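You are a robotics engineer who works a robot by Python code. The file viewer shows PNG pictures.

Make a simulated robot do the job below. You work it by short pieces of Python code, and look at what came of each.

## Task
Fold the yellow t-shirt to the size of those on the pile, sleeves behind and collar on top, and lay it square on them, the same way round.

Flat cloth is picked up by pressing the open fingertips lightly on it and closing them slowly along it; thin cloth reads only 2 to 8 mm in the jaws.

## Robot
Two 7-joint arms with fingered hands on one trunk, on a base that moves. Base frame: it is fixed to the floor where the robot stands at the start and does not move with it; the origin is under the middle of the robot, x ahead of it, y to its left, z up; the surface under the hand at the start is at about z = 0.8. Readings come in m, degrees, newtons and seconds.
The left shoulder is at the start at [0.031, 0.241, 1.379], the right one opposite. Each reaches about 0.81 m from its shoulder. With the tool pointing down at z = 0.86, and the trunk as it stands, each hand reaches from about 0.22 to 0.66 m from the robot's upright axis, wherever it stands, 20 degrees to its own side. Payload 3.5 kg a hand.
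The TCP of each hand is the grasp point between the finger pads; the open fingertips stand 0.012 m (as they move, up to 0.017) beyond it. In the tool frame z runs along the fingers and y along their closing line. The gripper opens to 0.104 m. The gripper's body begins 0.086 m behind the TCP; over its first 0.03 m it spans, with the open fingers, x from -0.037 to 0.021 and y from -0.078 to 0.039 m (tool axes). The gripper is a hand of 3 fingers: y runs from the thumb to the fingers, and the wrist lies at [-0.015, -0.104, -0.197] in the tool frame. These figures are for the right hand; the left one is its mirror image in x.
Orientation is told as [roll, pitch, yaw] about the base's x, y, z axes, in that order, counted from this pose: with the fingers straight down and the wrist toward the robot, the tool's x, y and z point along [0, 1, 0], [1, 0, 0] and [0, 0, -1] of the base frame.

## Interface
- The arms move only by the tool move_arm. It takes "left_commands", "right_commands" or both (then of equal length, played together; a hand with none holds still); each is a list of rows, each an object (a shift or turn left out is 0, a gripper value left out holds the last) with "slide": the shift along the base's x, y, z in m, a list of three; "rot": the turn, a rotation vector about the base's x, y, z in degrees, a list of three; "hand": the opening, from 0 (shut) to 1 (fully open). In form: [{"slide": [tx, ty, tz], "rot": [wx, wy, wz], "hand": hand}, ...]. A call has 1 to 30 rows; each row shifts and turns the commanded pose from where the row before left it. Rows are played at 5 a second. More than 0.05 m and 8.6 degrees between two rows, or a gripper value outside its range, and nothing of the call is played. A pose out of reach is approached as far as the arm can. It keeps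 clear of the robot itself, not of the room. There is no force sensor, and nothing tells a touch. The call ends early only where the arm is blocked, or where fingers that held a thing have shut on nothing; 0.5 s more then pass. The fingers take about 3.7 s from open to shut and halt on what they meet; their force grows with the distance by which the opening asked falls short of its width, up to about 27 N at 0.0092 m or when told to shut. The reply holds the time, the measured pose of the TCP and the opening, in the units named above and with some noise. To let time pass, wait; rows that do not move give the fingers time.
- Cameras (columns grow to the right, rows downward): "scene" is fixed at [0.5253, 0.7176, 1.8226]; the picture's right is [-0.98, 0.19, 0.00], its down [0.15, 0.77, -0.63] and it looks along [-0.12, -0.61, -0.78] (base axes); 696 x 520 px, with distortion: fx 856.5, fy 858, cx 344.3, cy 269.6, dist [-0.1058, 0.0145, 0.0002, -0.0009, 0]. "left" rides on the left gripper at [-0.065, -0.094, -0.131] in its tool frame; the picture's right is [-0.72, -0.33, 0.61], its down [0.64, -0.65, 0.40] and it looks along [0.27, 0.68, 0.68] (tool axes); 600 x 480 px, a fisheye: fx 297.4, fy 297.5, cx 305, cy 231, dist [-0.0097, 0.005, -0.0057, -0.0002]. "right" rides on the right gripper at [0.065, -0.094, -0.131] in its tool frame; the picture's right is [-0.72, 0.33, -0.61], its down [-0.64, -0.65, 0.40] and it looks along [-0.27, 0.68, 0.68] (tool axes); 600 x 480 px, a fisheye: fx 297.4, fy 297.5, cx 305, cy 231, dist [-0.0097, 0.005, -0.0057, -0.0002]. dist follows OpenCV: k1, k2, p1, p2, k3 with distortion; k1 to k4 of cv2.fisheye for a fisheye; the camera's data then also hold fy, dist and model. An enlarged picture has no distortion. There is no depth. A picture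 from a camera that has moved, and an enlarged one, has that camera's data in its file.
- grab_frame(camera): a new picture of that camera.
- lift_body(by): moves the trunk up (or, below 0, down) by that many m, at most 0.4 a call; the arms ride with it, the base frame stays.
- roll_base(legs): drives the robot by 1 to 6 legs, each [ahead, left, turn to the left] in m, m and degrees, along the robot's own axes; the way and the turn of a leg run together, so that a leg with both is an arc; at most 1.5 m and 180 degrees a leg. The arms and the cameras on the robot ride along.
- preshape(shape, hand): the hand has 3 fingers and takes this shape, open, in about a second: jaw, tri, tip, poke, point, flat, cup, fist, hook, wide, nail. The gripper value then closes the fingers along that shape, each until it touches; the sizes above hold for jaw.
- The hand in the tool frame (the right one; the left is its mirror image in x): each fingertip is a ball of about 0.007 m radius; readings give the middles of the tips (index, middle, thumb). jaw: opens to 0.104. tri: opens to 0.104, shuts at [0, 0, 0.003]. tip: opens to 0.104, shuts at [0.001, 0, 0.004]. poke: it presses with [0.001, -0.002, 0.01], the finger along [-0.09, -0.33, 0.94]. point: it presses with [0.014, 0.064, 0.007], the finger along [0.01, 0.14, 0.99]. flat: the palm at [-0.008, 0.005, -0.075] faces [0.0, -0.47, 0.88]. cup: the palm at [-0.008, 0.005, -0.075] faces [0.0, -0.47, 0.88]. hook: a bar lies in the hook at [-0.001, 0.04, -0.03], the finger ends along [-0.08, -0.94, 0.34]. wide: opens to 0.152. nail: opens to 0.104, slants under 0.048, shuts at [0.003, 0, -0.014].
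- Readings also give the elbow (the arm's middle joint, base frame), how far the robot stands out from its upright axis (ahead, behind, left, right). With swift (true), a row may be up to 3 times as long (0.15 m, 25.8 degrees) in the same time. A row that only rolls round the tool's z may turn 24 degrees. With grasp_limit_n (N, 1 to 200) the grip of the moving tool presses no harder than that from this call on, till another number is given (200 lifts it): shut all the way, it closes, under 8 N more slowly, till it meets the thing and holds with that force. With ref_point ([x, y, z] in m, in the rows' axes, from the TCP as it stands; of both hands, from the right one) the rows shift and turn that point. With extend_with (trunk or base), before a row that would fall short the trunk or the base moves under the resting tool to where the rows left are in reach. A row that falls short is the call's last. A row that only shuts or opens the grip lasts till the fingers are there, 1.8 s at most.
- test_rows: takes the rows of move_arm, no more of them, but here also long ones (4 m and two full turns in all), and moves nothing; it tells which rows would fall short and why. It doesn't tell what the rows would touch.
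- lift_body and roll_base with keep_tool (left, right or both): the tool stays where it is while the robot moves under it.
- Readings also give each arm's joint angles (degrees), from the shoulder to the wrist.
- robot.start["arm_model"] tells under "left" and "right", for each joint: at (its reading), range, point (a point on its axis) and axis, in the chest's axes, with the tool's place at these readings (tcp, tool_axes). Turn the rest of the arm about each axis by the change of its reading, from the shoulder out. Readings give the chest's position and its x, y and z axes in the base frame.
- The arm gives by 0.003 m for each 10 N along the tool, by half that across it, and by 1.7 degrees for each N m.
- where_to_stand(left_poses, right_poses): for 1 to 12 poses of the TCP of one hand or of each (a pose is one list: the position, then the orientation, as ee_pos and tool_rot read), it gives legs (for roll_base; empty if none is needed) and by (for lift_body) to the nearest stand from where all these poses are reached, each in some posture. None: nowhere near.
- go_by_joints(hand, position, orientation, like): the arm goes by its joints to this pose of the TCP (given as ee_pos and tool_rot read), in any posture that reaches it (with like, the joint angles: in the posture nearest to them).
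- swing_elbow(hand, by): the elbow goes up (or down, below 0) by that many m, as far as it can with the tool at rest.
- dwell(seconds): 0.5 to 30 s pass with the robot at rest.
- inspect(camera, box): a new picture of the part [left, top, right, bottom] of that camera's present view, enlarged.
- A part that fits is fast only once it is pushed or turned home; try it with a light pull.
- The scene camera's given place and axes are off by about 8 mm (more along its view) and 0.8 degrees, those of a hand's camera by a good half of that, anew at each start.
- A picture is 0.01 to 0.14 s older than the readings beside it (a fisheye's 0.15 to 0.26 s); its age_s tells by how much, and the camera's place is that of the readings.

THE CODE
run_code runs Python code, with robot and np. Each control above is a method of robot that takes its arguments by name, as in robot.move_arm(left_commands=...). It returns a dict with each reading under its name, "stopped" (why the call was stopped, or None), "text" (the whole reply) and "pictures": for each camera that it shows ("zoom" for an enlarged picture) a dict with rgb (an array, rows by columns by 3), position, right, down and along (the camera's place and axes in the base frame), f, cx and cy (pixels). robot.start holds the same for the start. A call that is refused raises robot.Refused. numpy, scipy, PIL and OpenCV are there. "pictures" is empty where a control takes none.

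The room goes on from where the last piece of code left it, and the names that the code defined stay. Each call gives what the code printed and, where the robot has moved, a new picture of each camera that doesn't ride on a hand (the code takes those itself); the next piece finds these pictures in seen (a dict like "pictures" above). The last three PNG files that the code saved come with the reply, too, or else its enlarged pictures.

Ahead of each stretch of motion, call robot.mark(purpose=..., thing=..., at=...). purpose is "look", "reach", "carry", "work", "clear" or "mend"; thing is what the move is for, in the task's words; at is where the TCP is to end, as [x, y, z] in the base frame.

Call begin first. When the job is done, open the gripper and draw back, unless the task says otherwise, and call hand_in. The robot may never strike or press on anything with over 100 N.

Request:
begin()

```text
The code runs in /workdir/runs/start0.
time: 0.0
left_ee_pos: [0.324, 0.3127, 1.0643]
left_tool_rot: [0.0, 0.0, 0.0]
left_gripper_width: 0.1037
left_shape: jaw
left_fingertips: [[-0.0069, 0.0581, 0.0033], [0.0103, 0.0592, 0.0042], [0.0009, -0.0593, 0.0019]]
left_joint angles: [-17.4, 44.0, 7.6, 143.2, 29.9, -81.9, 30.3]
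left_elbow: [-0.012, 0.453, 1.167]
right_ee_pos: [0.4629, -0.0947, 1.099]
right_tool_rot: [0.0, 0.0, 0.0]
right_gripper_width: 0.1037
right_shape: jaw
right_fingertips: [[0.0057, 0.0575, 0.0026], [-0.0109, 0.0589, 0.0033], [0.0004, -0.0589, 0.0021]]
right_joint angles: [34.1, 12.2, -37.6, 114.6, 6.9, -103.3, 40.4]
right_elbow: [0.21, -0.287, 1.139]
trunk travel left (down, up): [-0.473, 0.281]
robot x, y, heading: [-0.0017, 0.0007, 0.1]
stands out: [0.54, 0.24, 0.53, 0.35]
chest position: [0.011, -0.0, 1.3793]
chest axes: [[0.9995, 0.0, -0.0306], [0.0, 1.0, 0.0], [0.0306, 0.0, 0.9995]]
at 0 s; pictures: scene
```

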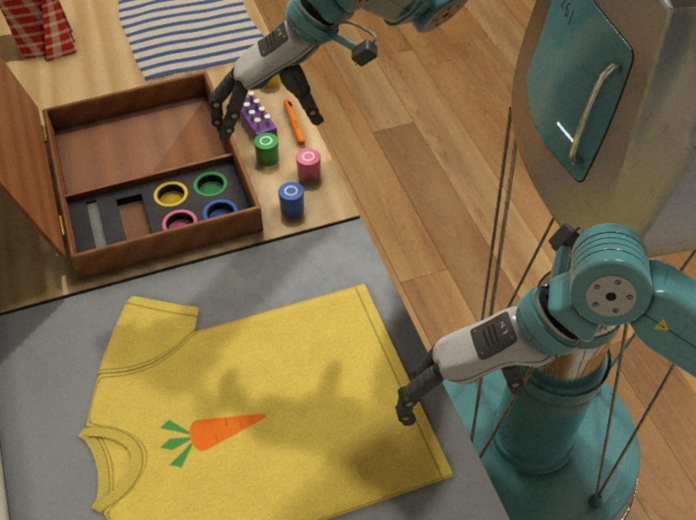

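```python
from PIL import Image
import json
print({k:v for k,v in robot.start.items() if k not in ('pictures','text')})
P={}
for c in ['scene','left','right']:
    r=robot.grab_frame(camera=c)
    p=r['pictures'][c]; P[c]=p
    print(c,{k:v for k,v in p.items() if k!='rgb'})
    Image.fromarray(p['rgb']).resize((p['rgb'].shape[1]*2,p['rgb'].shape[0]*2),Image.LANCZOS).save(f'{c}0.png')
```

```text
{'stopped': None, 'time': 0.0, 'left_ee_pos': [0.324, 0.3127, 1.0643], 'left_tool_rot': [0.0, 0.0, 0.0], 'left_gripper_width': 0.1037, 'left_shape': 'jaw', 'left_fingertips': [[-0.0069, 0.0581, 0.0033], [0.0103, 0.0592, 0.0042], [0.0009, -0.0593, 0.0019]], 'left_joint angles': [-17.4, 44.0, 7.6, 143.2, 29.9, -81.9, 30.3], 'left_elbow': [-0.012, 0.453, 1.167], 'right_ee_pos': [0.4629, -0.0947, 1.099], 'right_tool_rot': [0.0, 0.0, 0.0], 'right_gripper_width': 0.1037, 'right_shape': 'jaw', 'right_fingertips': [[0.0057, 0.0575, 0.0026], [-0.0109, 0.0589, 0.0033], [0.0004, -0.0589, 0.0021]], 'right_joint angles': [34.1, 12.2, -37.6, 114.6, 6.9, -103.3, 40.4], 'right_elbow': [0.21, -0.287, 1.139], 'trunk travel left (down, up)': [-0.473, 0.281], 'robot x, y, heading': [-0.0017, 0.0007, 0.1], 'stands out': [0.54, 0.24, 0.53, 0.35], 'chest position': [0.011, -0.0, 1.3793], 'chest axes': [[0.9995, 0.0, -0.0306], [0.0, 1.0, 0.0], [0.0306, 0.0, 0.9995]], 'arm_model': {'left': {'at': [-17.4, 44.01, 7.59, 143.23, 29.87, -81.86, 30.32], 'range': [[-66.0, 170.0], [-23.0, 147.0], [-147.0, 147.0], [2.0, 144.0], [-164.0, 164.0], [-115.0, 115.0], [-172.0, 172.0]], 'point': [[0.02, 0.1735, 0.0], [0.02, 0.2405, 0.0], [0.0005, 0.3034, -0.0621], [-0.0169, 0.4528, -0.213], [0.0691, 0.4224, -0.1918], [0.212, 0.3278, -0.1114], [0.2464, 0.3278, -0.1542]], 'axis': [[0.0, -1.0, 0.0], [0.9543, 0.0, -0.299],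 [0.215, -0.6948, 0.6863], [-0.0799, -0.7129, -0.6967], [-0.7549, 0.4997, -0.4247], [-0.3935, -0.8632, -0.3162], [-0.6263, -0.0001, 0.7796]], 'slides': [False, False, False, False, False, False, False], 'tcp': [0.3225, 0.3127, -0.3053], 'tool_axes': [[-0.0001, 1.0, 0.0001], [0.9995, 0.0001, 0.031], [0.031, 0.0001, -0.9995]]}, 'right': {'at': [34.08, 12.17, -37.64, 114.62, 6.87, -103.34, 40.38], 'range': [[-66.0, 170.0], [-23.0, 147.0], [-147.0, 147.0], [2.0, 144.0], [-164.0, 164.0], [-115.0, 115.0], [-172.0, 172.0]], 'point': [[0.02, -0.1735, 0.0], [0.02, -0.2405, 0.0], [0.0696, -0.2596, -0.0733], [0.2061, -0.287, -0.2345], [0.2678, -0.2291, -0.1943], [0.3499, -0.1098, -0.0724], [0.3843, -0.1098, -0.1153]], 'axis': [[0.0, -1.0, 0.0], [-0.8283, 0.0, -0.5603], [0.5477, -0.2108, -0.8097], [0.4123, -0.774, 0.4805], [0.4337, 0.6306, 0.6437], [0.5052, -0.7617, 0.4057], [0.6259, -0.0003, -0.7799]], 'slides': [False, False, False, False, False, False, False], 'tcp': [0.4603, -0.0947, -0.2664], 'tool_axes': [[0.0, 1.0, -0.0003], [0.9995, 0.0, 0.0306], [0.0306, -0.0003, -0.9995]]}}}
scene {'position': array([0.5253, 0.7176, 1.8226]), 'right': array([-0.9823,  0.1872,  0.    ]), 'down': array([ 0.1461,  0.7666, -0.6253]), 'along': array([-0.1171, -0.6143, -0.7803]), 'f': 856.5, 'cx': 344.3, 'cy': 269.6, 'fy': 858.0, 'dist': array([-0.1058,  0.0145,  0.0002, -0.0009,  0.    ]), 'model': 'radial', 'age_s': 0.075}
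left {'position': array([0.2299, 0.2479, 1.1955]), 'right': array([-0.3245, -0.7197, -0.6137]), 'down': array([-0.652 ,  0.6403, -0.4061]), 'along': array([ 0.6852,  0.2684, -0.6771]), 'f': 297.4, 'cx': 305.0, 'cy': 231.0, 'fy': 297.5, 'dist': array([-0.0097,  0.005 , -0.0057, -0.0002]), 'model': 'fisheye', 'age_s': 0.228}
right {'position': array([ 0.3696, -0.0291,  1.2306]), 'right': array([ 0.3252, -0.7185,  0.6148]), 'down': array([-0.6518, -0.6414, -0.4048]), 'along': array([ 0.6851, -0.2691, -0.6768]), 'f': 297.4, 'cx': 305.0, 'cy': 231.0, 'fy': 297.5, 'dist': array([-0.0097,  0.005 , -0.0057, -0.0002]), 'model': 'fisheye', 'age_s': 0.188}
at 0 s; pictures: scene0.png, left0.png, right0.png
```

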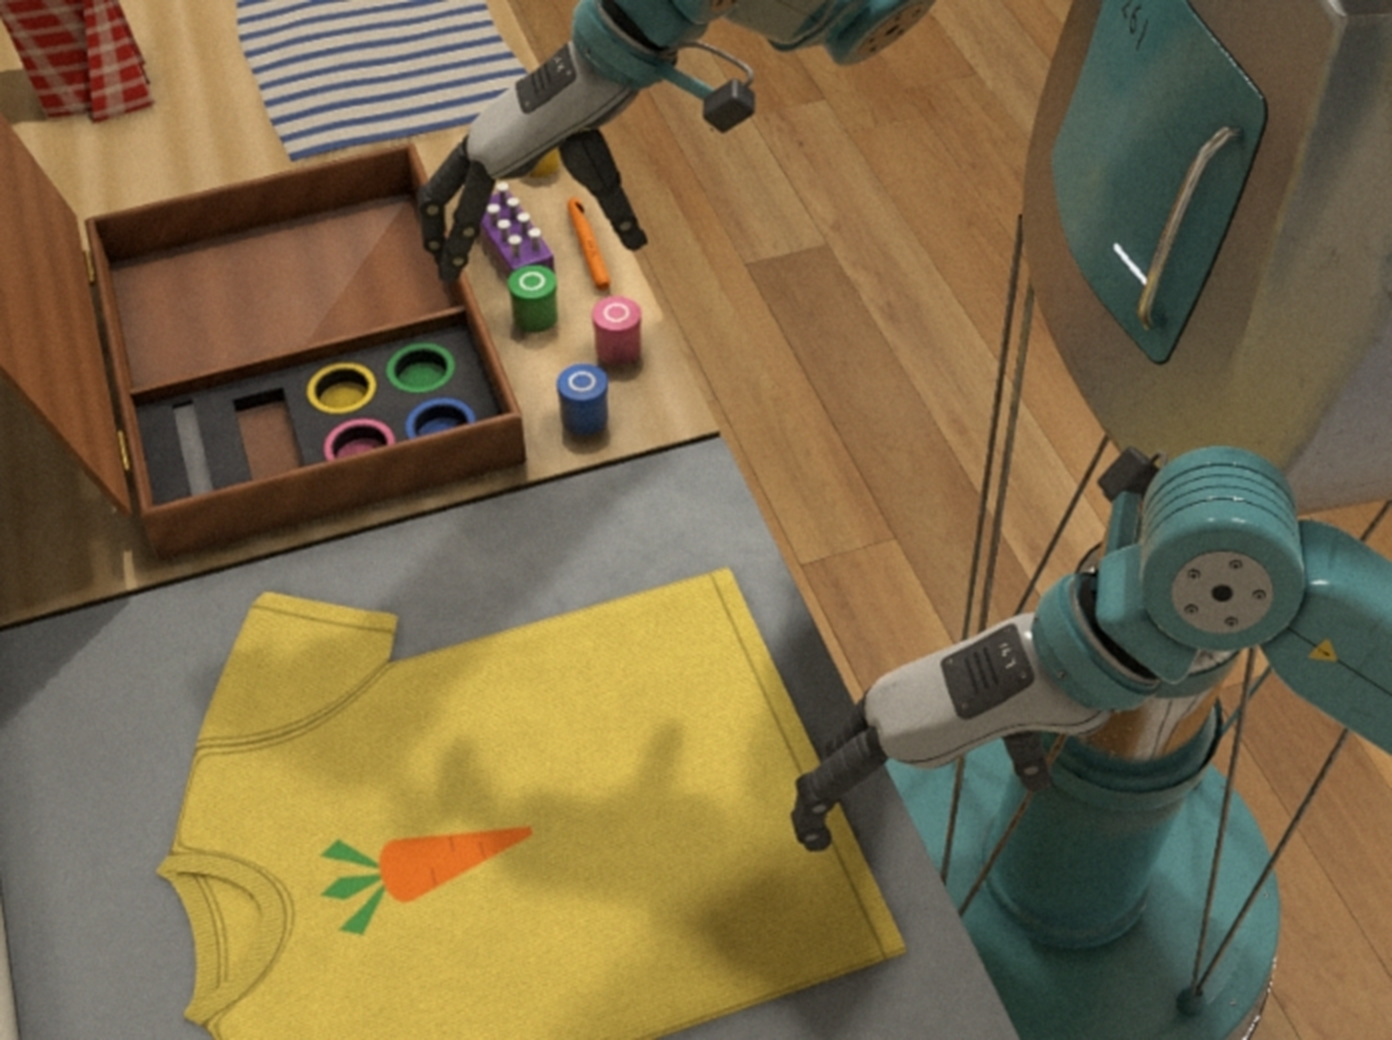

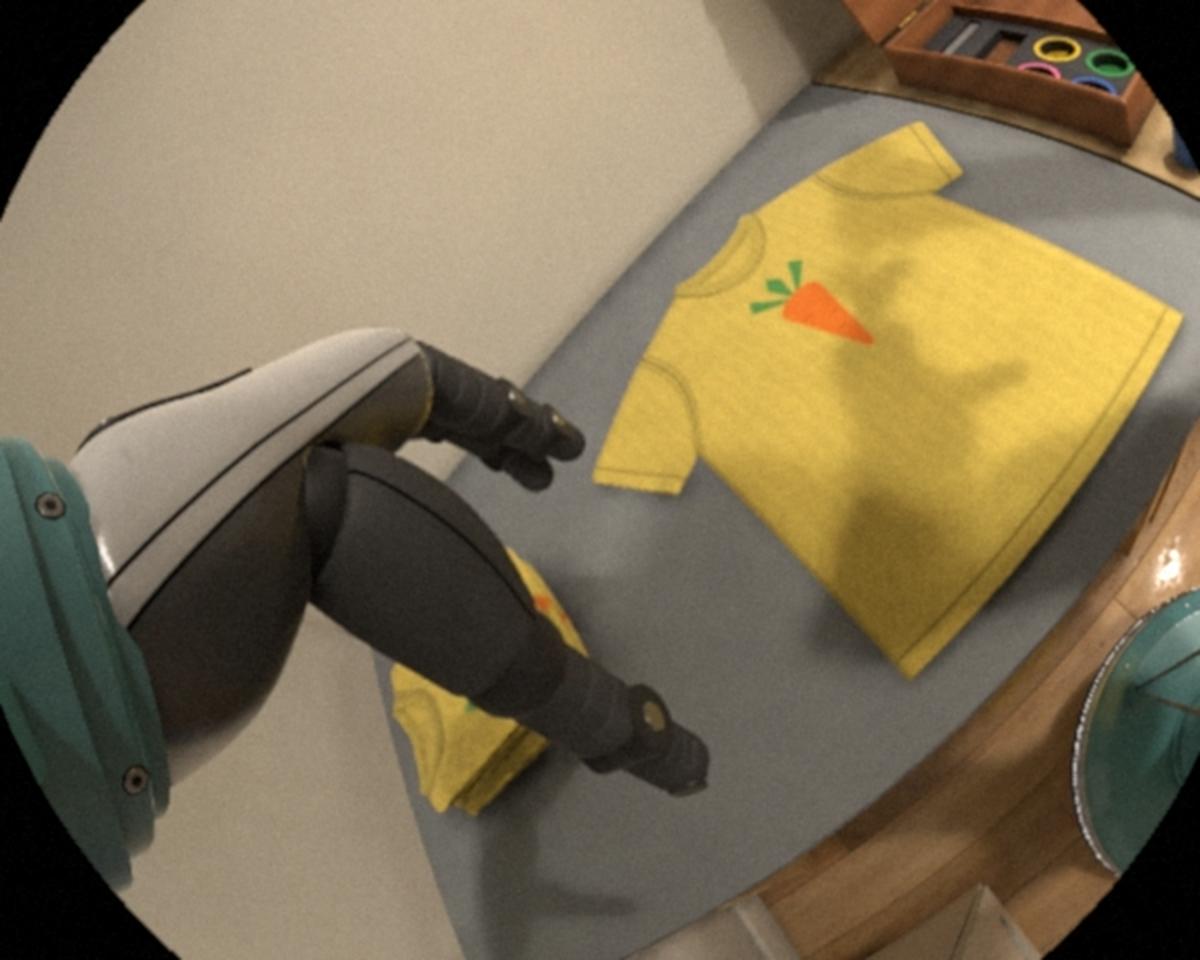

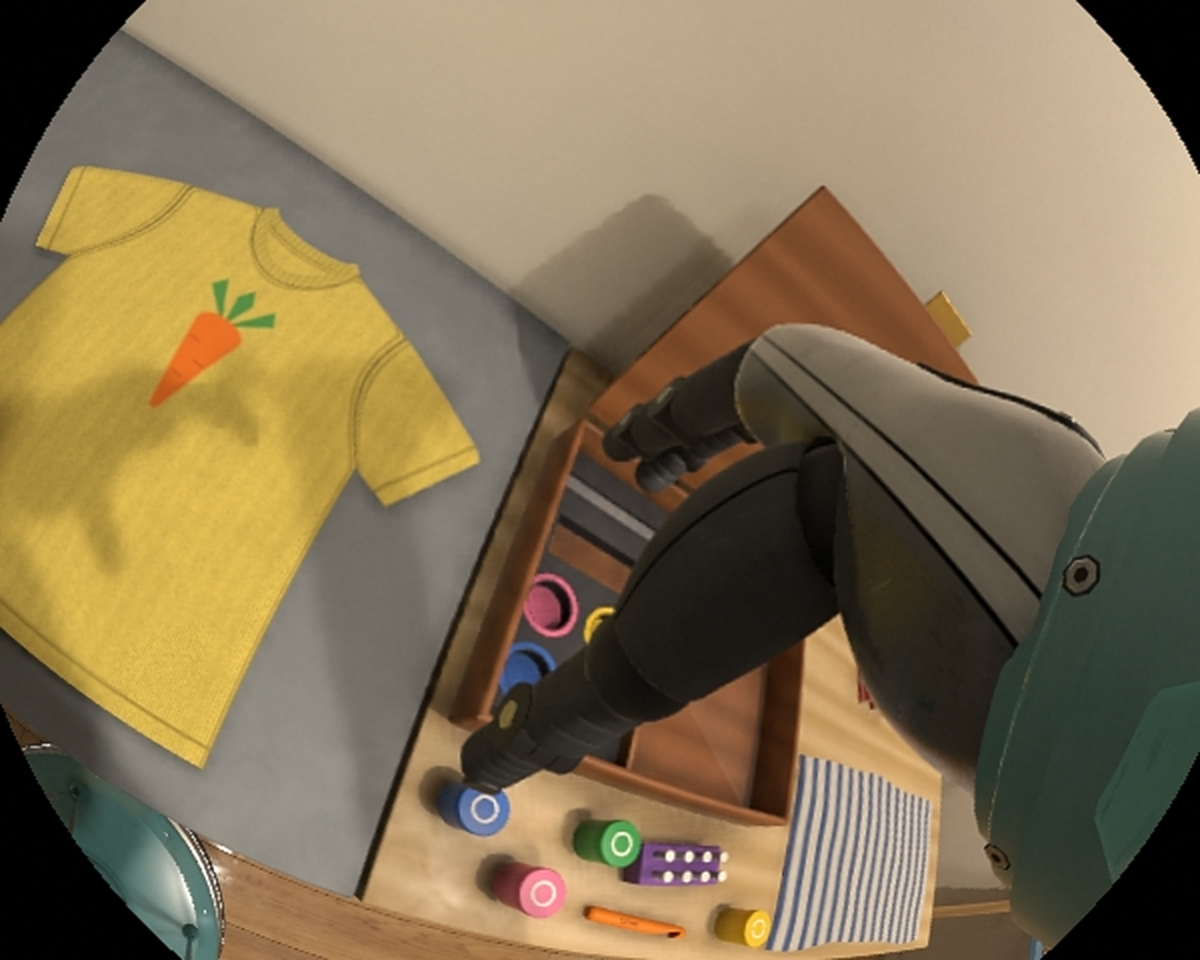

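```python
import cv2
from scipy.spatial.transform import Rotation as Rot
def proj(p, X):
    X=np.asarray(X,float); d=X-np.array(p['position'])
    x=d@np.array(p['right']); y=d@np.array(p['down']); z=d@np.array(p['along'])
    m=p.get('model'); f=p['f']; fy=p.get('fy',f)
    if m=='fisheye':
        r=np.hypot(x,y); th=np.arctan2(r,z); k=p['dist']
        td=th*(1+k[0]*th**2+k[1]*th**4+k[2]*th**6+k[3]*th**8)
        s=td/np.maximum(r,1e-9); u=x*s; v=y*s
        bad=th>1.45
    else:
        a=x/z;b=y/z; bad=z<=0
        if m=='radial':
            k1,k2,p1,p2,k3=p['dist']; r2=a*a+b*b; g=1+k1*r2+k2*r2**2+k3*r2**3
            u=a*g+2*p1*a*b+p2*(r2+2*a*a); v=b*g+p1*(r2+2*b*b)+2*p2*a*b; bad=bad|(r2>1)
        else: u,v=a,b
    U=np.stack([u*f+p['cx'],v*fy+p['cy']],-1)
    U=np.where(np.asarray(bad)[...,None],-1e4,U)
    return U
def ray(p,uv):
    uv=np.asarray(uv,float); f=p['f']; fy=p.get('fy',f); m=p.get('model')
    u=(uv[0]-p['cx'])/f; v=(uv[1]-p['cy'])/fy
    if m=='fisheye':
        td=np.hypot(u,v); k=p['dist']; th=td
        for _ in range(30): th=td/(1+k[0]*th**2+k[1]*th**4+k[2]*th**6+k[3]*th**8)
        d=np.array([u/td*np.sin(th),v/td*np.sin(th),np.cos(th)])
    elif m=='radial':
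        q=cv2.undistortPoints(np.array([[[u,v]]]),np.eye(3),np.array(p['dist']))[0,0]; d=np.array([q[0],q[1],1])
    else: d=np.array([u,v,1])
    w=d[0]*np.array(p['right'])+d[1]*np.array(p['down'])+d[2]*np.array(p['along'])
    return w/np.linalg.norm(w)
def hit(p,uv,z=0.8):
    w=ray(p,uv); o=np.array(p['position']); return o+w*(z-o[2])/w[2]
def tri(obs):
    A=np.zeros((3,3));b=np.zeros(3)
    for p,uv in obs:
        w=ray(p,uv);M=np.eye(3)-np.outer(w,w);A+=M;b+=M@np.array(p['position'])
    X=np.linalg.solve(A,b)
    return X,[float(np.linalg.norm(np.cross(X-np.array(p['position']),ray(p,uv)))) for p,uv in obs]
def ortho(p,xr=(0.15,0.9),yr=(-0.2,1.0),z=0.8,res=0.001,grid=0.05,name=None):
    xs=np.arange(xr[1],xr[0],-res); ys=np.arange(yr[1],yr[0],-res)
    X,Y=np.meshgrid(xs,ys,indexing='ij')
    U=proj(p,np.stack([X,Y,np.full_like(X,z)],-1)).astype(np.float32)
    im=cv2.remap(np.ascontiguousarray(p['rgb']),U[...,0],U[...,1],cv2.INTER_CUBIC)
    if grid:
        o=im.copy()
        for x in np.arange(np.ceil(xr[0]/grid)*grid,xr[1],grid):
            r=int(round((xr[1]-x)/res)); cv2.line(o,(0,r),(im.shape[1],r),(0,255,255),1)
        for y in np.arange(np.ceil(yr[0]/grid)*grid,yr[1],grid):
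            c=int(round((yr[1]-y)/res)); cv2.line(o,(c,0),(c,im.shape[0]),(0,255,255),1)
        im=cv2.addWeighted(im,0.75,o,0.25,0)
        for x in np.arange(np.ceil(xr[0]/grid)*grid,xr[1],grid):
            r=int(round((xr[1]-x)/res)); cv2.putText(im,f'{x:.2f}',(2,r+4),0,0.4,(255,255,255),1,cv2.LINE_AA)
        for y in np.arange(np.ceil(yr[0]/grid)*grid,yr[1],grid):
            c=int(round((yr[1]-y)/res)); cv2.putText(im,f'{y:.2f}',(c-15,12),0,0.4,(255,255,255),1,cv2.LINE_AA)
    if name: Image.fromarray(im).save(name)
    return im
for c in P: ortho(P[c],name=f'o_{c}.png')
pts={'hemR':{'scene':(729,568),'left':(1183,316),'right':(204,769)},
'hemL':{'scene':(905,951),'left':(912,679)},
'slvR_top':{'scene':(262,592),'left':(920,122),'right':(480,460)},
'slvR_bot':{'scene':(398,615),'left':(963,172),'right':(386,505)},
'pitR':{'scene':(391,661),'left':(938,194),'right':(355,468)},
'colR':{'scene':(158,869),'left':(744,214),'right':(358,265)},
'colL':{'scene':(186,1016),'left':(677,286),'right':(277,208)},
'tip':{'scene':(532,831),'left':(873,342),'right':(152,406)},
'slvL_top':{'left':(593,482),'right':(73,167)},
'slvL_bot':{'left':(680,494),'right':(36,245)},
'pitL':{'left':(699,456),'right':(73,256)},
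}
for k,d in pts.items():
    obs=[(P[c],(np.array(uv)-0.5)/2) for c,uv in d.items()]
    X,e=tri(obs); print(k,X.round(4),np.round(e,4),[hit(p,uv)[:2].round(3) for p,uv in obs])
```

```text
hemR [ 0.3491 -0.043   0.8093] [0.0039 0.0038 0.0001] [array([ 0.347, -0.055]), array([ 0.351, -0.045]), array([ 0.349, -0.043])]
hemL [0.3005 0.2824 0.8186] [0.0026 0.0026] [array([0.298, 0.273]), array([0.302, 0.286])]
slvR_top [ 0.6928 -0.0853  0.8095] [0.0044 0.0024 0.0035] [array([ 0.696, -0.098]), array([ 0.704, -0.091]), array([ 0.696, -0.085])]
slvR_bot [ 0.5946 -0.0435  0.813 ] [0.0038 0.0026 0.0024] [array([ 0.597, -0.058]), array([ 0.607, -0.05 ]), array([ 0.599, -0.043])]
pitR [ 0.6026 -0.0074  0.8083] [0.0039 0.0023 0.0022] [array([ 0.606, -0.017]), array([ 0.607, -0.011]), array([ 0.606, -0.005])]
colR [0.7712 0.1295 0.8086] [0.0015 0.0009 0.0023] [array([0.775, 0.123]), array([0.785, 0.127]), array([0.776, 0.133])]
colL [0.7556 0.2379 0.8075] [0.0016 0.003  0.0024] [array([0.758, 0.233]), array([0.768, 0.24 ]), array([0.76, 0.24])]
tip [0.5229 0.1486 0.8101] [0.0025 0.0038 0.0023] [array([0.523, 0.14 ]), array([0.532, 0.15 ]), array([0.525, 0.151])]
slvL_top [0.62   0.4275 0.8028] [0.0025 0.0025] [array([0.626, 0.431]), array([0.619, 0.428])]
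slvL_bot [0.5387 0.3575 0.8041] [0.0018 0.0018] [array([0.544, 0.36 ]), array([0.539, 0.359])]
pitL [0.5646 0.3271 0.7948] [0.0022 0.0022] [array([0.563, 0.327]), array([0.56 , 0.321])]
at 0 s; pictures: o_scene.png, o_left.png, o_right.png
```

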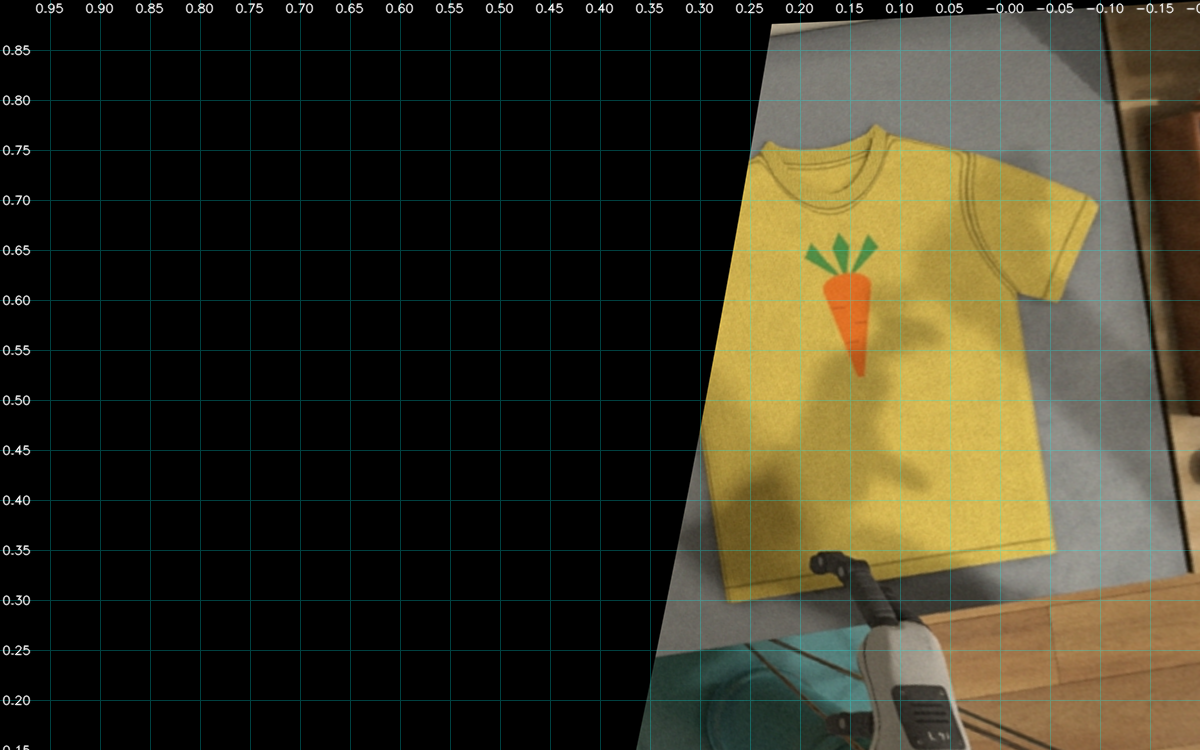

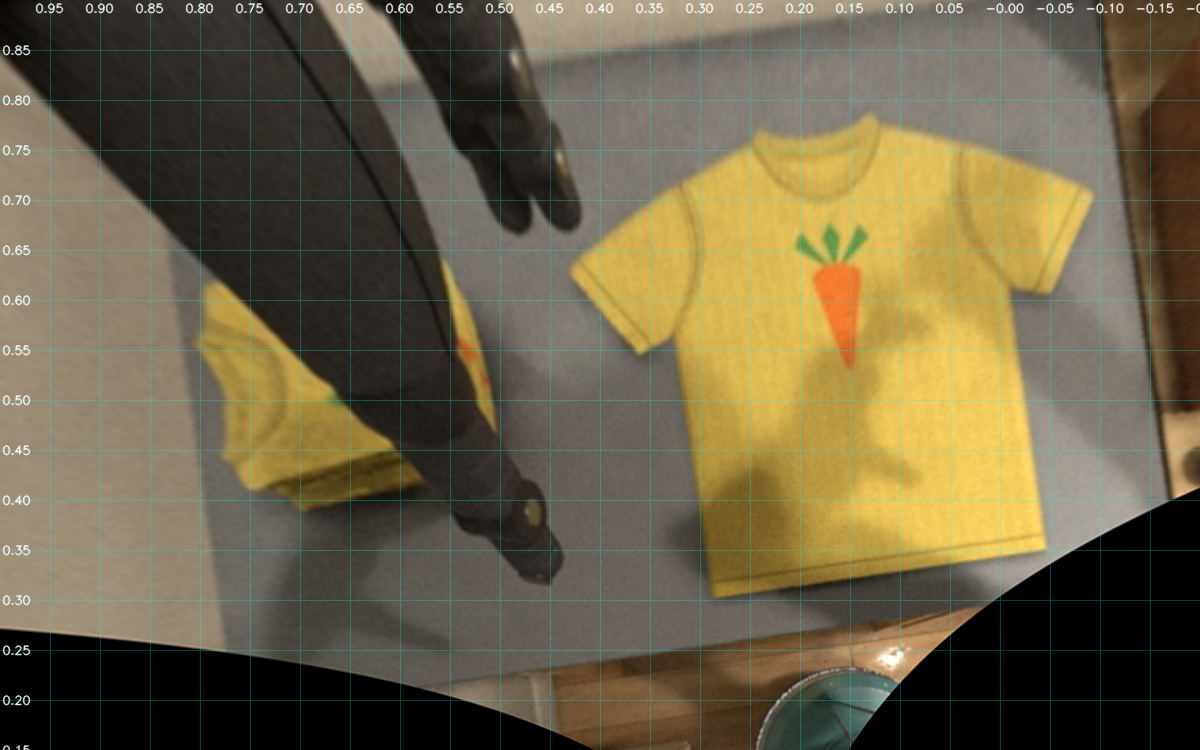

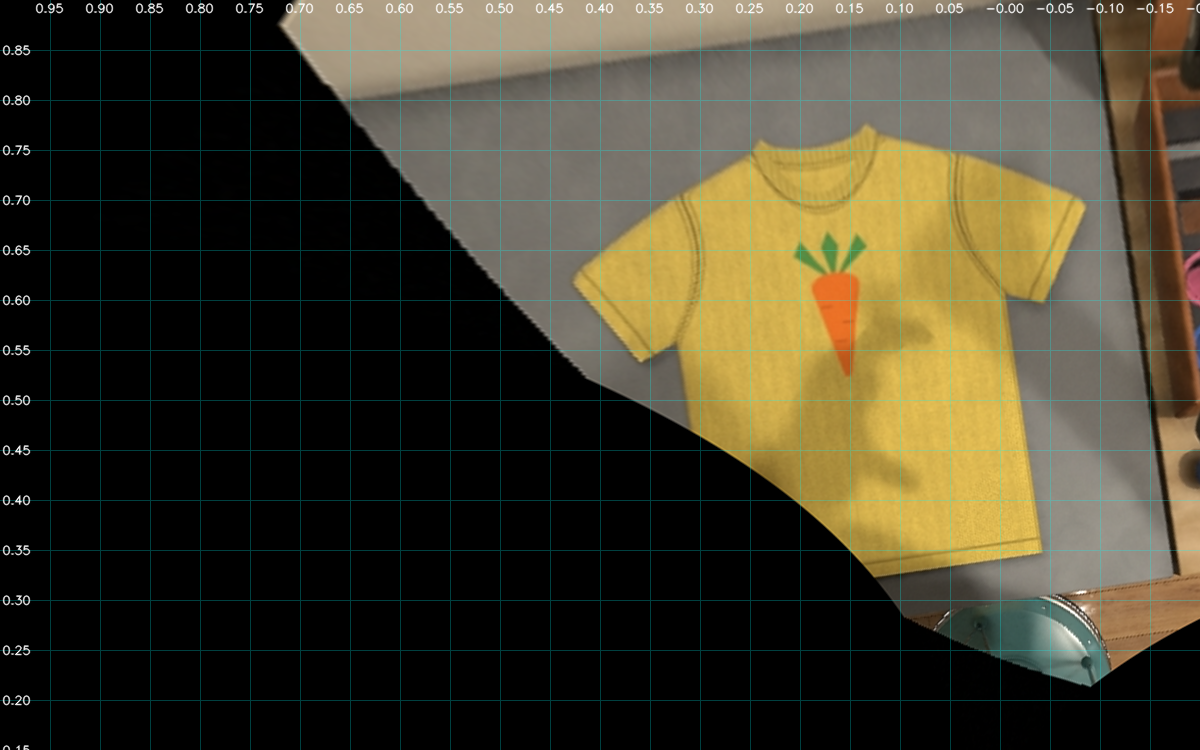

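```python
r=robot.inspect(camera='left',box=[170,250,330,420]); Z1=r['pictures']['zoom']; print({k:v for k,v in Z1.items() if k!='rgb'},Z1['rgb'].shape)
r=robot.inspect(camera='scene',box=[60,280,260,520]); Z2=r['pictures']['zoom']
r=robot.inspect(camera='left',box=[280,340,560,480]); Z3=r['pictures']['zoom']
```

```text
{'position': array([0.2299, 0.2479, 1.1955]), 'right': array([-0.3245, -0.7197, -0.6137]), 'down': array([-0.652 ,  0.6403, -0.4061]), 'along': array([ 0.6852,  0.2684, -0.6771]), 'f': 800.8, 'cx': 493.0, 'cy': -51.4, 'age_s': 0.228} (600, 600, 3)
at 0 s; pictures: 005_zoom.png, 006_zoom.png, 007_zoom.png
```

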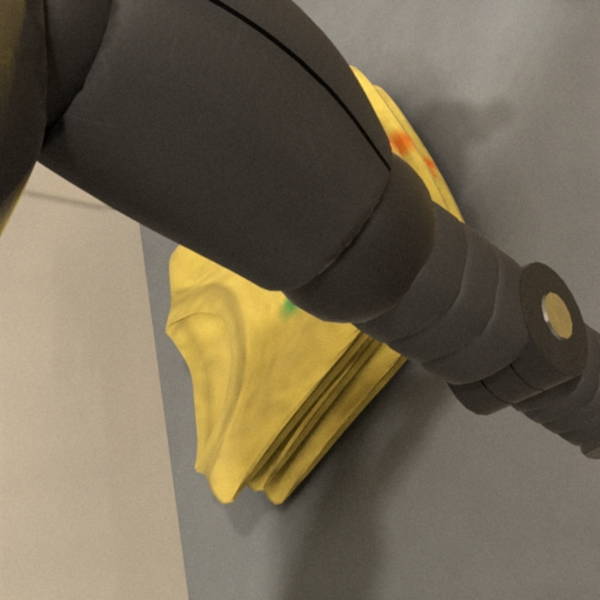

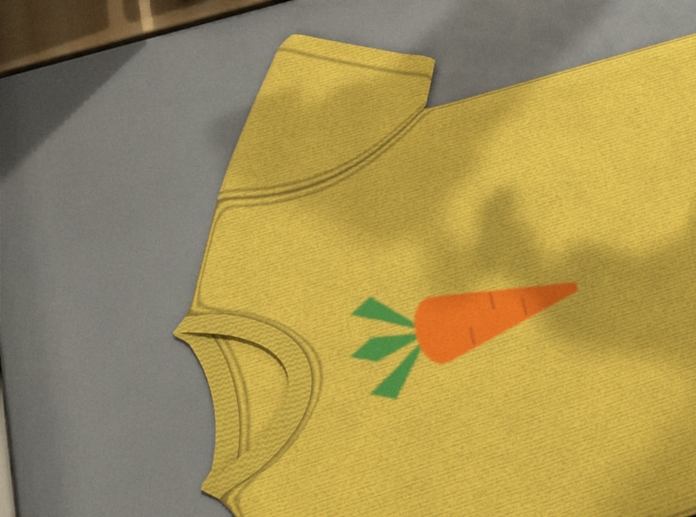

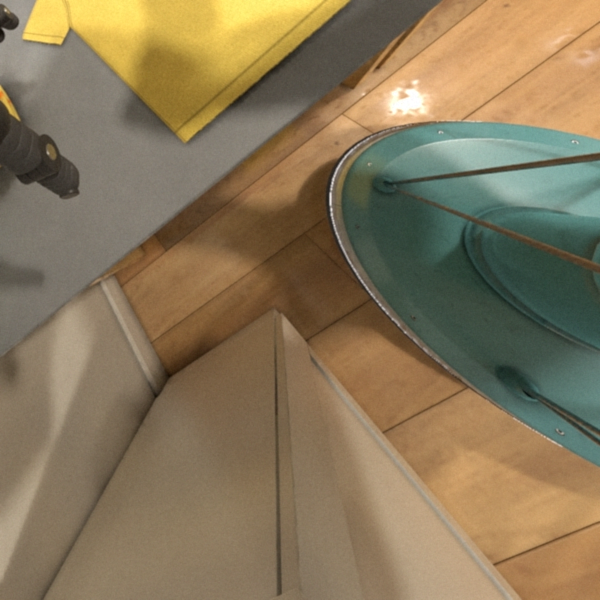

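```python
for uv in [(277,312),(170,375),(100,280),(160,390),(125,280),(165,378),(330,200),(440,122),(400,350),(520,598)]:
    print(uv,hit(Z3,uv,0).round(3), ray(Z3,uv).round(3))
ortho(P['left'],xr=(-0.6,0.6),yr=(-0.4,1.2),z=0.0,res=0.0015,grid=0.1,name='floor_left.png')
r=robot.inspect(camera='left',box=[200,380,420,480]); Z4=r['pictures']['zoom']; Image.fromarray(Z4['rgb']).save('z4.png')
r=robot.inspect(camera='left',box=[420,330,600,480]); Z5=r['pictures']['zoom']; Image.fromarray(Z5['rgb']).save('z5.png')
```

```text
(277, 312) [0.01  0.447 0.   ] [-0.178  0.161 -0.971]
(170, 375) [-0.03   0.812  0.   ] [-0.193  0.418 -0.887]
(100, 280) [0.216 0.915 0.   ] [-0.01   0.487 -0.873]
(160, 390) [-0.049  0.861  0.   ] [-0.204  0.447 -0.871]
(125, 280) [0.188 0.821 0.   ] [-0.031  0.432 -0.901]
(165, 378) [-0.032  0.83   0.   ] [-0.193  0.43  -0.882]
(330, 200) [0.158 0.149 0.   ] [-0.06  -0.082 -0.995]
(440, 122) [ 0.202 -0.172  0.   ] [-0.022 -0.331 -0.943]
(400, 350) [-0.097  0.27   0.   ] [-0.263  0.018 -0.965]
(520, 598) [-0.354  0.386  0.   ] [-0.436  0.103 -0.894]
at 0 s; pictures: floor_left.png, z4.png, z5.png
```

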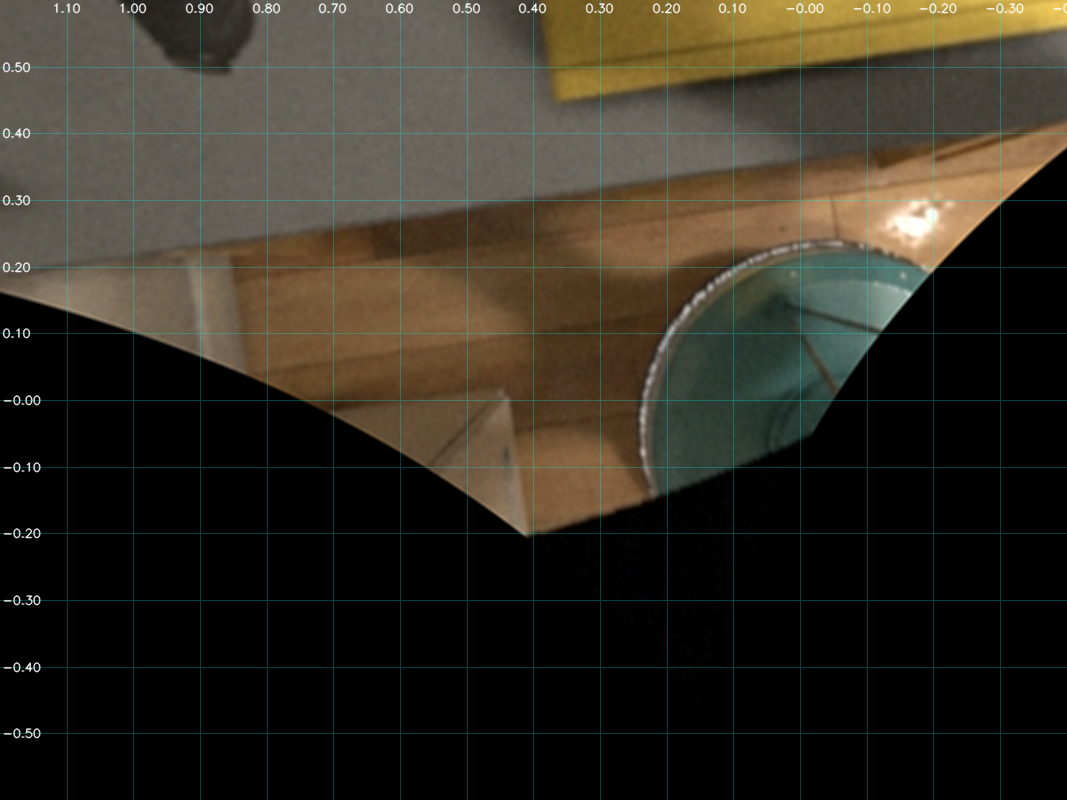

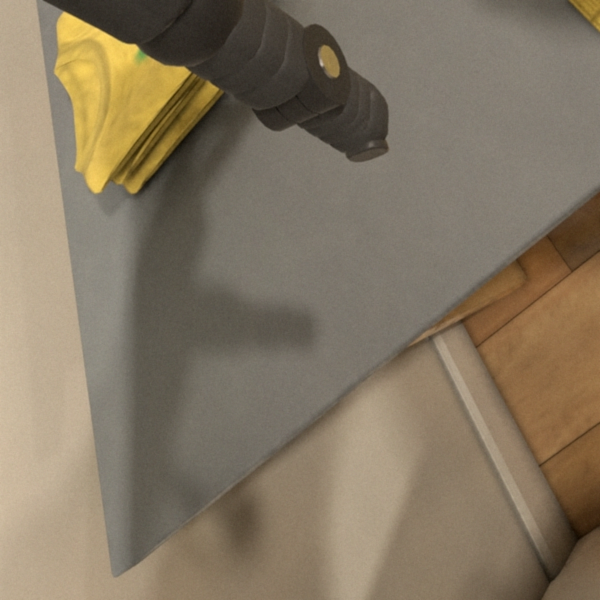

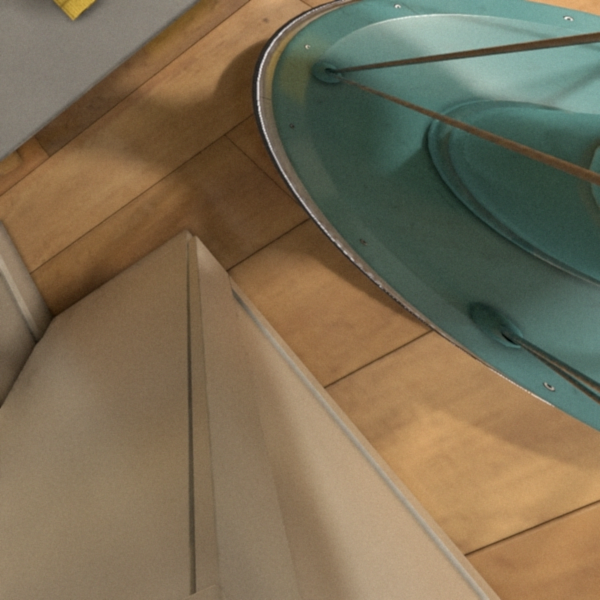

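```python
o=np.array(Z3['position']); c=hit(Z3,(277,312),0)
for uv in [(278,450),(279,592)]:
    w=ray(Z3,uv); t=((c-o)[:2]@w[:2])/(w[:2]@w[:2]); print(uv,(o+t*w).round(3))
r=robot.inspect(camera='left',box=[440,420,520,480]); Z6=r['pictures']['zoom']; Image.fromarray(Z6['rgb']).save('z6.png')
# table corners and edges
print('front-left corner',hit(Z4,(117,577),0.803).round(3),'wall edge',hit(Z4,(40,0),0.803).round(3),'front edge',hit(Z4,(598,188),0.803).round(3))
print(hit(P['scene'],(359.5,216),0.803),hit(P['scene'],(507,519),0.803))
print(hit(P['right'],(179,448),0.803),hit(P['right'],(285,174),0.803),hit(P['right'],(62,16),0.803))
import inspect as _i
print([m for m in dir(robot) if not m.startswith('_')])
```

```text
(278, 450) [0.014 0.451 0.565]
(279, 592) [0.015 0.452 0.741]
front-left corner [0.187 0.756 0.803] wall edge [0.655 0.82  0.803] front edge [0.247 0.34  0.803]
[ 0.3276617  -0.18875379  0.803     ] [0.24699051 0.34497408 0.803     ]
[ 0.32731774 -0.17586901  0.803     ] [ 0.89709381 -0.09285167  0.803     ] [0.79724126 0.63940799 0.803     ]
['Refused', 'start']
at 0 s; pictures: z6.png
```

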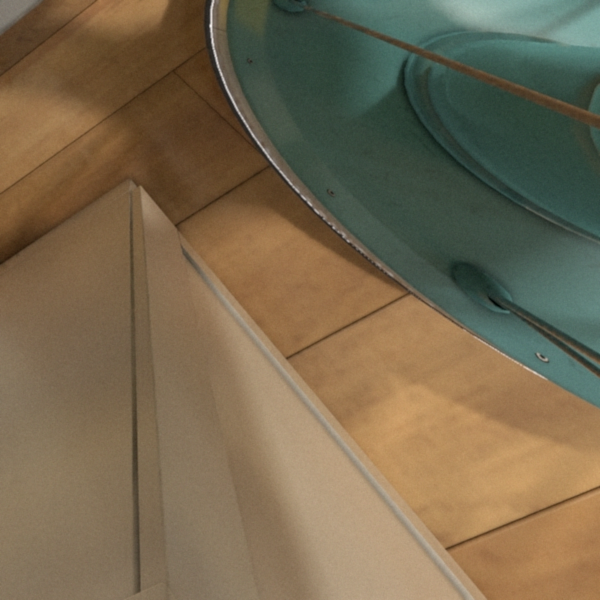

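```python
from scipy.optimize import least_squares
AM=robot.start['arm_model']
TH=np.radians(8.3)
RT=Rot.from_euler('z',TH).as_matrix()
def T2B(p): return RT@np.asarray(p,float)
def B2T(p): return RT.T@np.asarray(p,float)
R0=np.array([[0,1,0],[1,0,0],[0,0,-1.]]).T
def rpy2R(r): return Rot.from_euler('xyz',r,degrees=True).as_matrix()@R0
def R2rpy(R): return Rot.from_matrix(R@R0.T).as_euler('xyz',degrees=True)
def fk(h,q):
    m=AM[h]; R=np.eye(3); t=np.zeros(3); pts=[]
    for i in range(7):
        a=np.array(m['axis'][i]); a/=np.linalg.norm(a); p=np.array(m['point'][i])
        pts.append(R@p+t)
        Ri=Rot.from_rotvec(a*np.radians(q[i]-m['at'][i])).as_matrix()
        t=R@(p-Ri@p)+t; R=R@Ri
    return R@np.array(m['tcp'])+t, R@np.array(m['tool_axes']).T, np.array(pts)
def chestT(u,v,head,z):
    # robot stand in table frame -> chest pose in table frame
    Rz=Rot.from_euler('z',head,degrees=True).as_matrix()
    return np.array([u,v,0])+Rz@np.array([0.012,0,z]), Rz@Rot.from_euler('y',1.75,degrees=True).as_matrix()
def ik(h,pos,R,ch,q0=None,w=0.0005):
    cp,cR=ch; p=cR.T@(np.array(pos)-cp); Rr=cR.T@R
    rg=np.array(AM[h]['range']); mid=rg.mean(1); half=(rg[:,1]-rg[:,0])/2
    q0=np.array(AM[h]['at']) if q0 is None else np.array(q0)
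    def f(q):
        a,b,_=fk(h,q)
        return np.r_[(a-p),0.2*Rot.from_matrix(b@Rr.T).as_rotvec(),w*((q-mid)/half)**3]
    s=least_squares(f,np.clip(q0,rg[:,0]+.1,rg[:,1]-.1),bounds=(rg[:,0],rg[:,1]),x_scale=50,xtol=1e-6,ftol=1e-8,gtol=1e-12,max_nfev=60)
    a,b,pts=fk(h,s.x)
    return s.x,np.linalg.norm(a-p),np.degrees(np.linalg.norm(Rot.from_matrix(b@Rr.T).as_rotvec())),(cR@pts.T).T+cp
def RTool(yaw,tilt_u=0,tilt_v=0):
    return Rot.from_euler('x',tilt_u,degrees=True).as_matrix()@Rot.from_euler('y',tilt_v,degrees=True).as_matrix()@Rot.from_euler('z',yaw,degrees=True).as_matrix()@R0
def pose(pT,RTl): return list(map(float,np.r_[T2B(pT),R2rpy(RT@RTl)]))
vf=-0.028
L=[pose([0.364,vf,0.815],RTool(-90)),pose([0.364,vf+0.17,0.98],RTool(-90))]
Rr=[pose([0.735,vf,0.815],RTool(90)),pose([0.735,vf+0.17,0.98],RTool(90))]
print(robot.where_to_stand(left_poses=L,right_poses=Rr)['text'])
L=[pose([0.364,vf,0.815],RTool(90)),pose([0.364,vf+0.17,0.98],RTool(90))]
print(robot.where_to_stand(left_poses=L,right_poses=Rr)['text'])
L=[pose([0.735,vf,0.815],RTool(-90)),pose([0.735,vf+0.17,0.98],RTool(-90))]
Rr=[pose([0.364,vf,0.815],RTool(90)),pose([0.364,vf+0.17,0.98],RTool(90))]
print(robot.where_to_stand(left_poses=L,right_poses=Rr)['text'])
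Rr=[pose([0.364,vf,0.815],RTool(-90)),pose([0.364,vf+0.17,0.98],RTool(-90))]
print(robot.where_to_stand(left_poses=L,right_poses=Rr)['text'])
```

```text
legs: [[0.15, 0.075, 0.0], [0.0, 0.0, 30.0]]
by: -0.1
legs: None
by: None
legs: [[0.075, 0.15, 0.0], [0.0, 0.0, -30.0]]
by: -0.3
legs: None
by: None
at 0 s; pictures: scene
```

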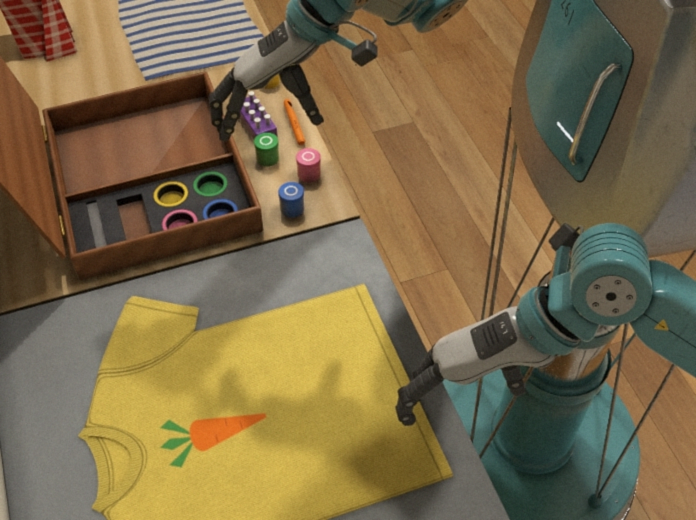

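```python
r=robot.inspect(camera='scene',box=[400,60,696,520]); Z7=r['pictures']['zoom']; Image.fromarray(Z7['rgb']).resize((Z7['rgb'].shape[1]*2,Z7['rgb'].shape[0]*2)).save('z7.png')
r=robot.inspect(camera='right',box=[0,340,160,480]); Z8=r['pictures']['zoom']; Image.fromarray(Z8['rgb']).save('z8.png')
# draw model circles
im=cv2.resize(P['scene']['rgb'],None,fx=2,fy=2).copy()
for z,rad in [(0.0,0.24),(0.15,0.24),(0.15,0.18),(0.8,0.1),(0.8,0.15),(1.0,0.12),(1.2,0.14)]:
    a=np.linspace(0,2*np.pi,80); U=proj(P['scene'],np.c_[rad*np.cos(a),rad*np.sin(a),np.full(80,z)])*2
    cv2.polylines(im,[U.astype(np.int32)],True,(255,0,0) if z in(0.8,) else (255,255,255),1,cv2.LINE_AA)
    cv2.putText(im,f'z{z} r{rad}',tuple(U[0].astype(int)),0,0.5,(255,255,255),1)
Image.fromarray(im).save('circ.png')
```

```text
at 0 s; pictures: z7.png, z8.png, circ.png
```

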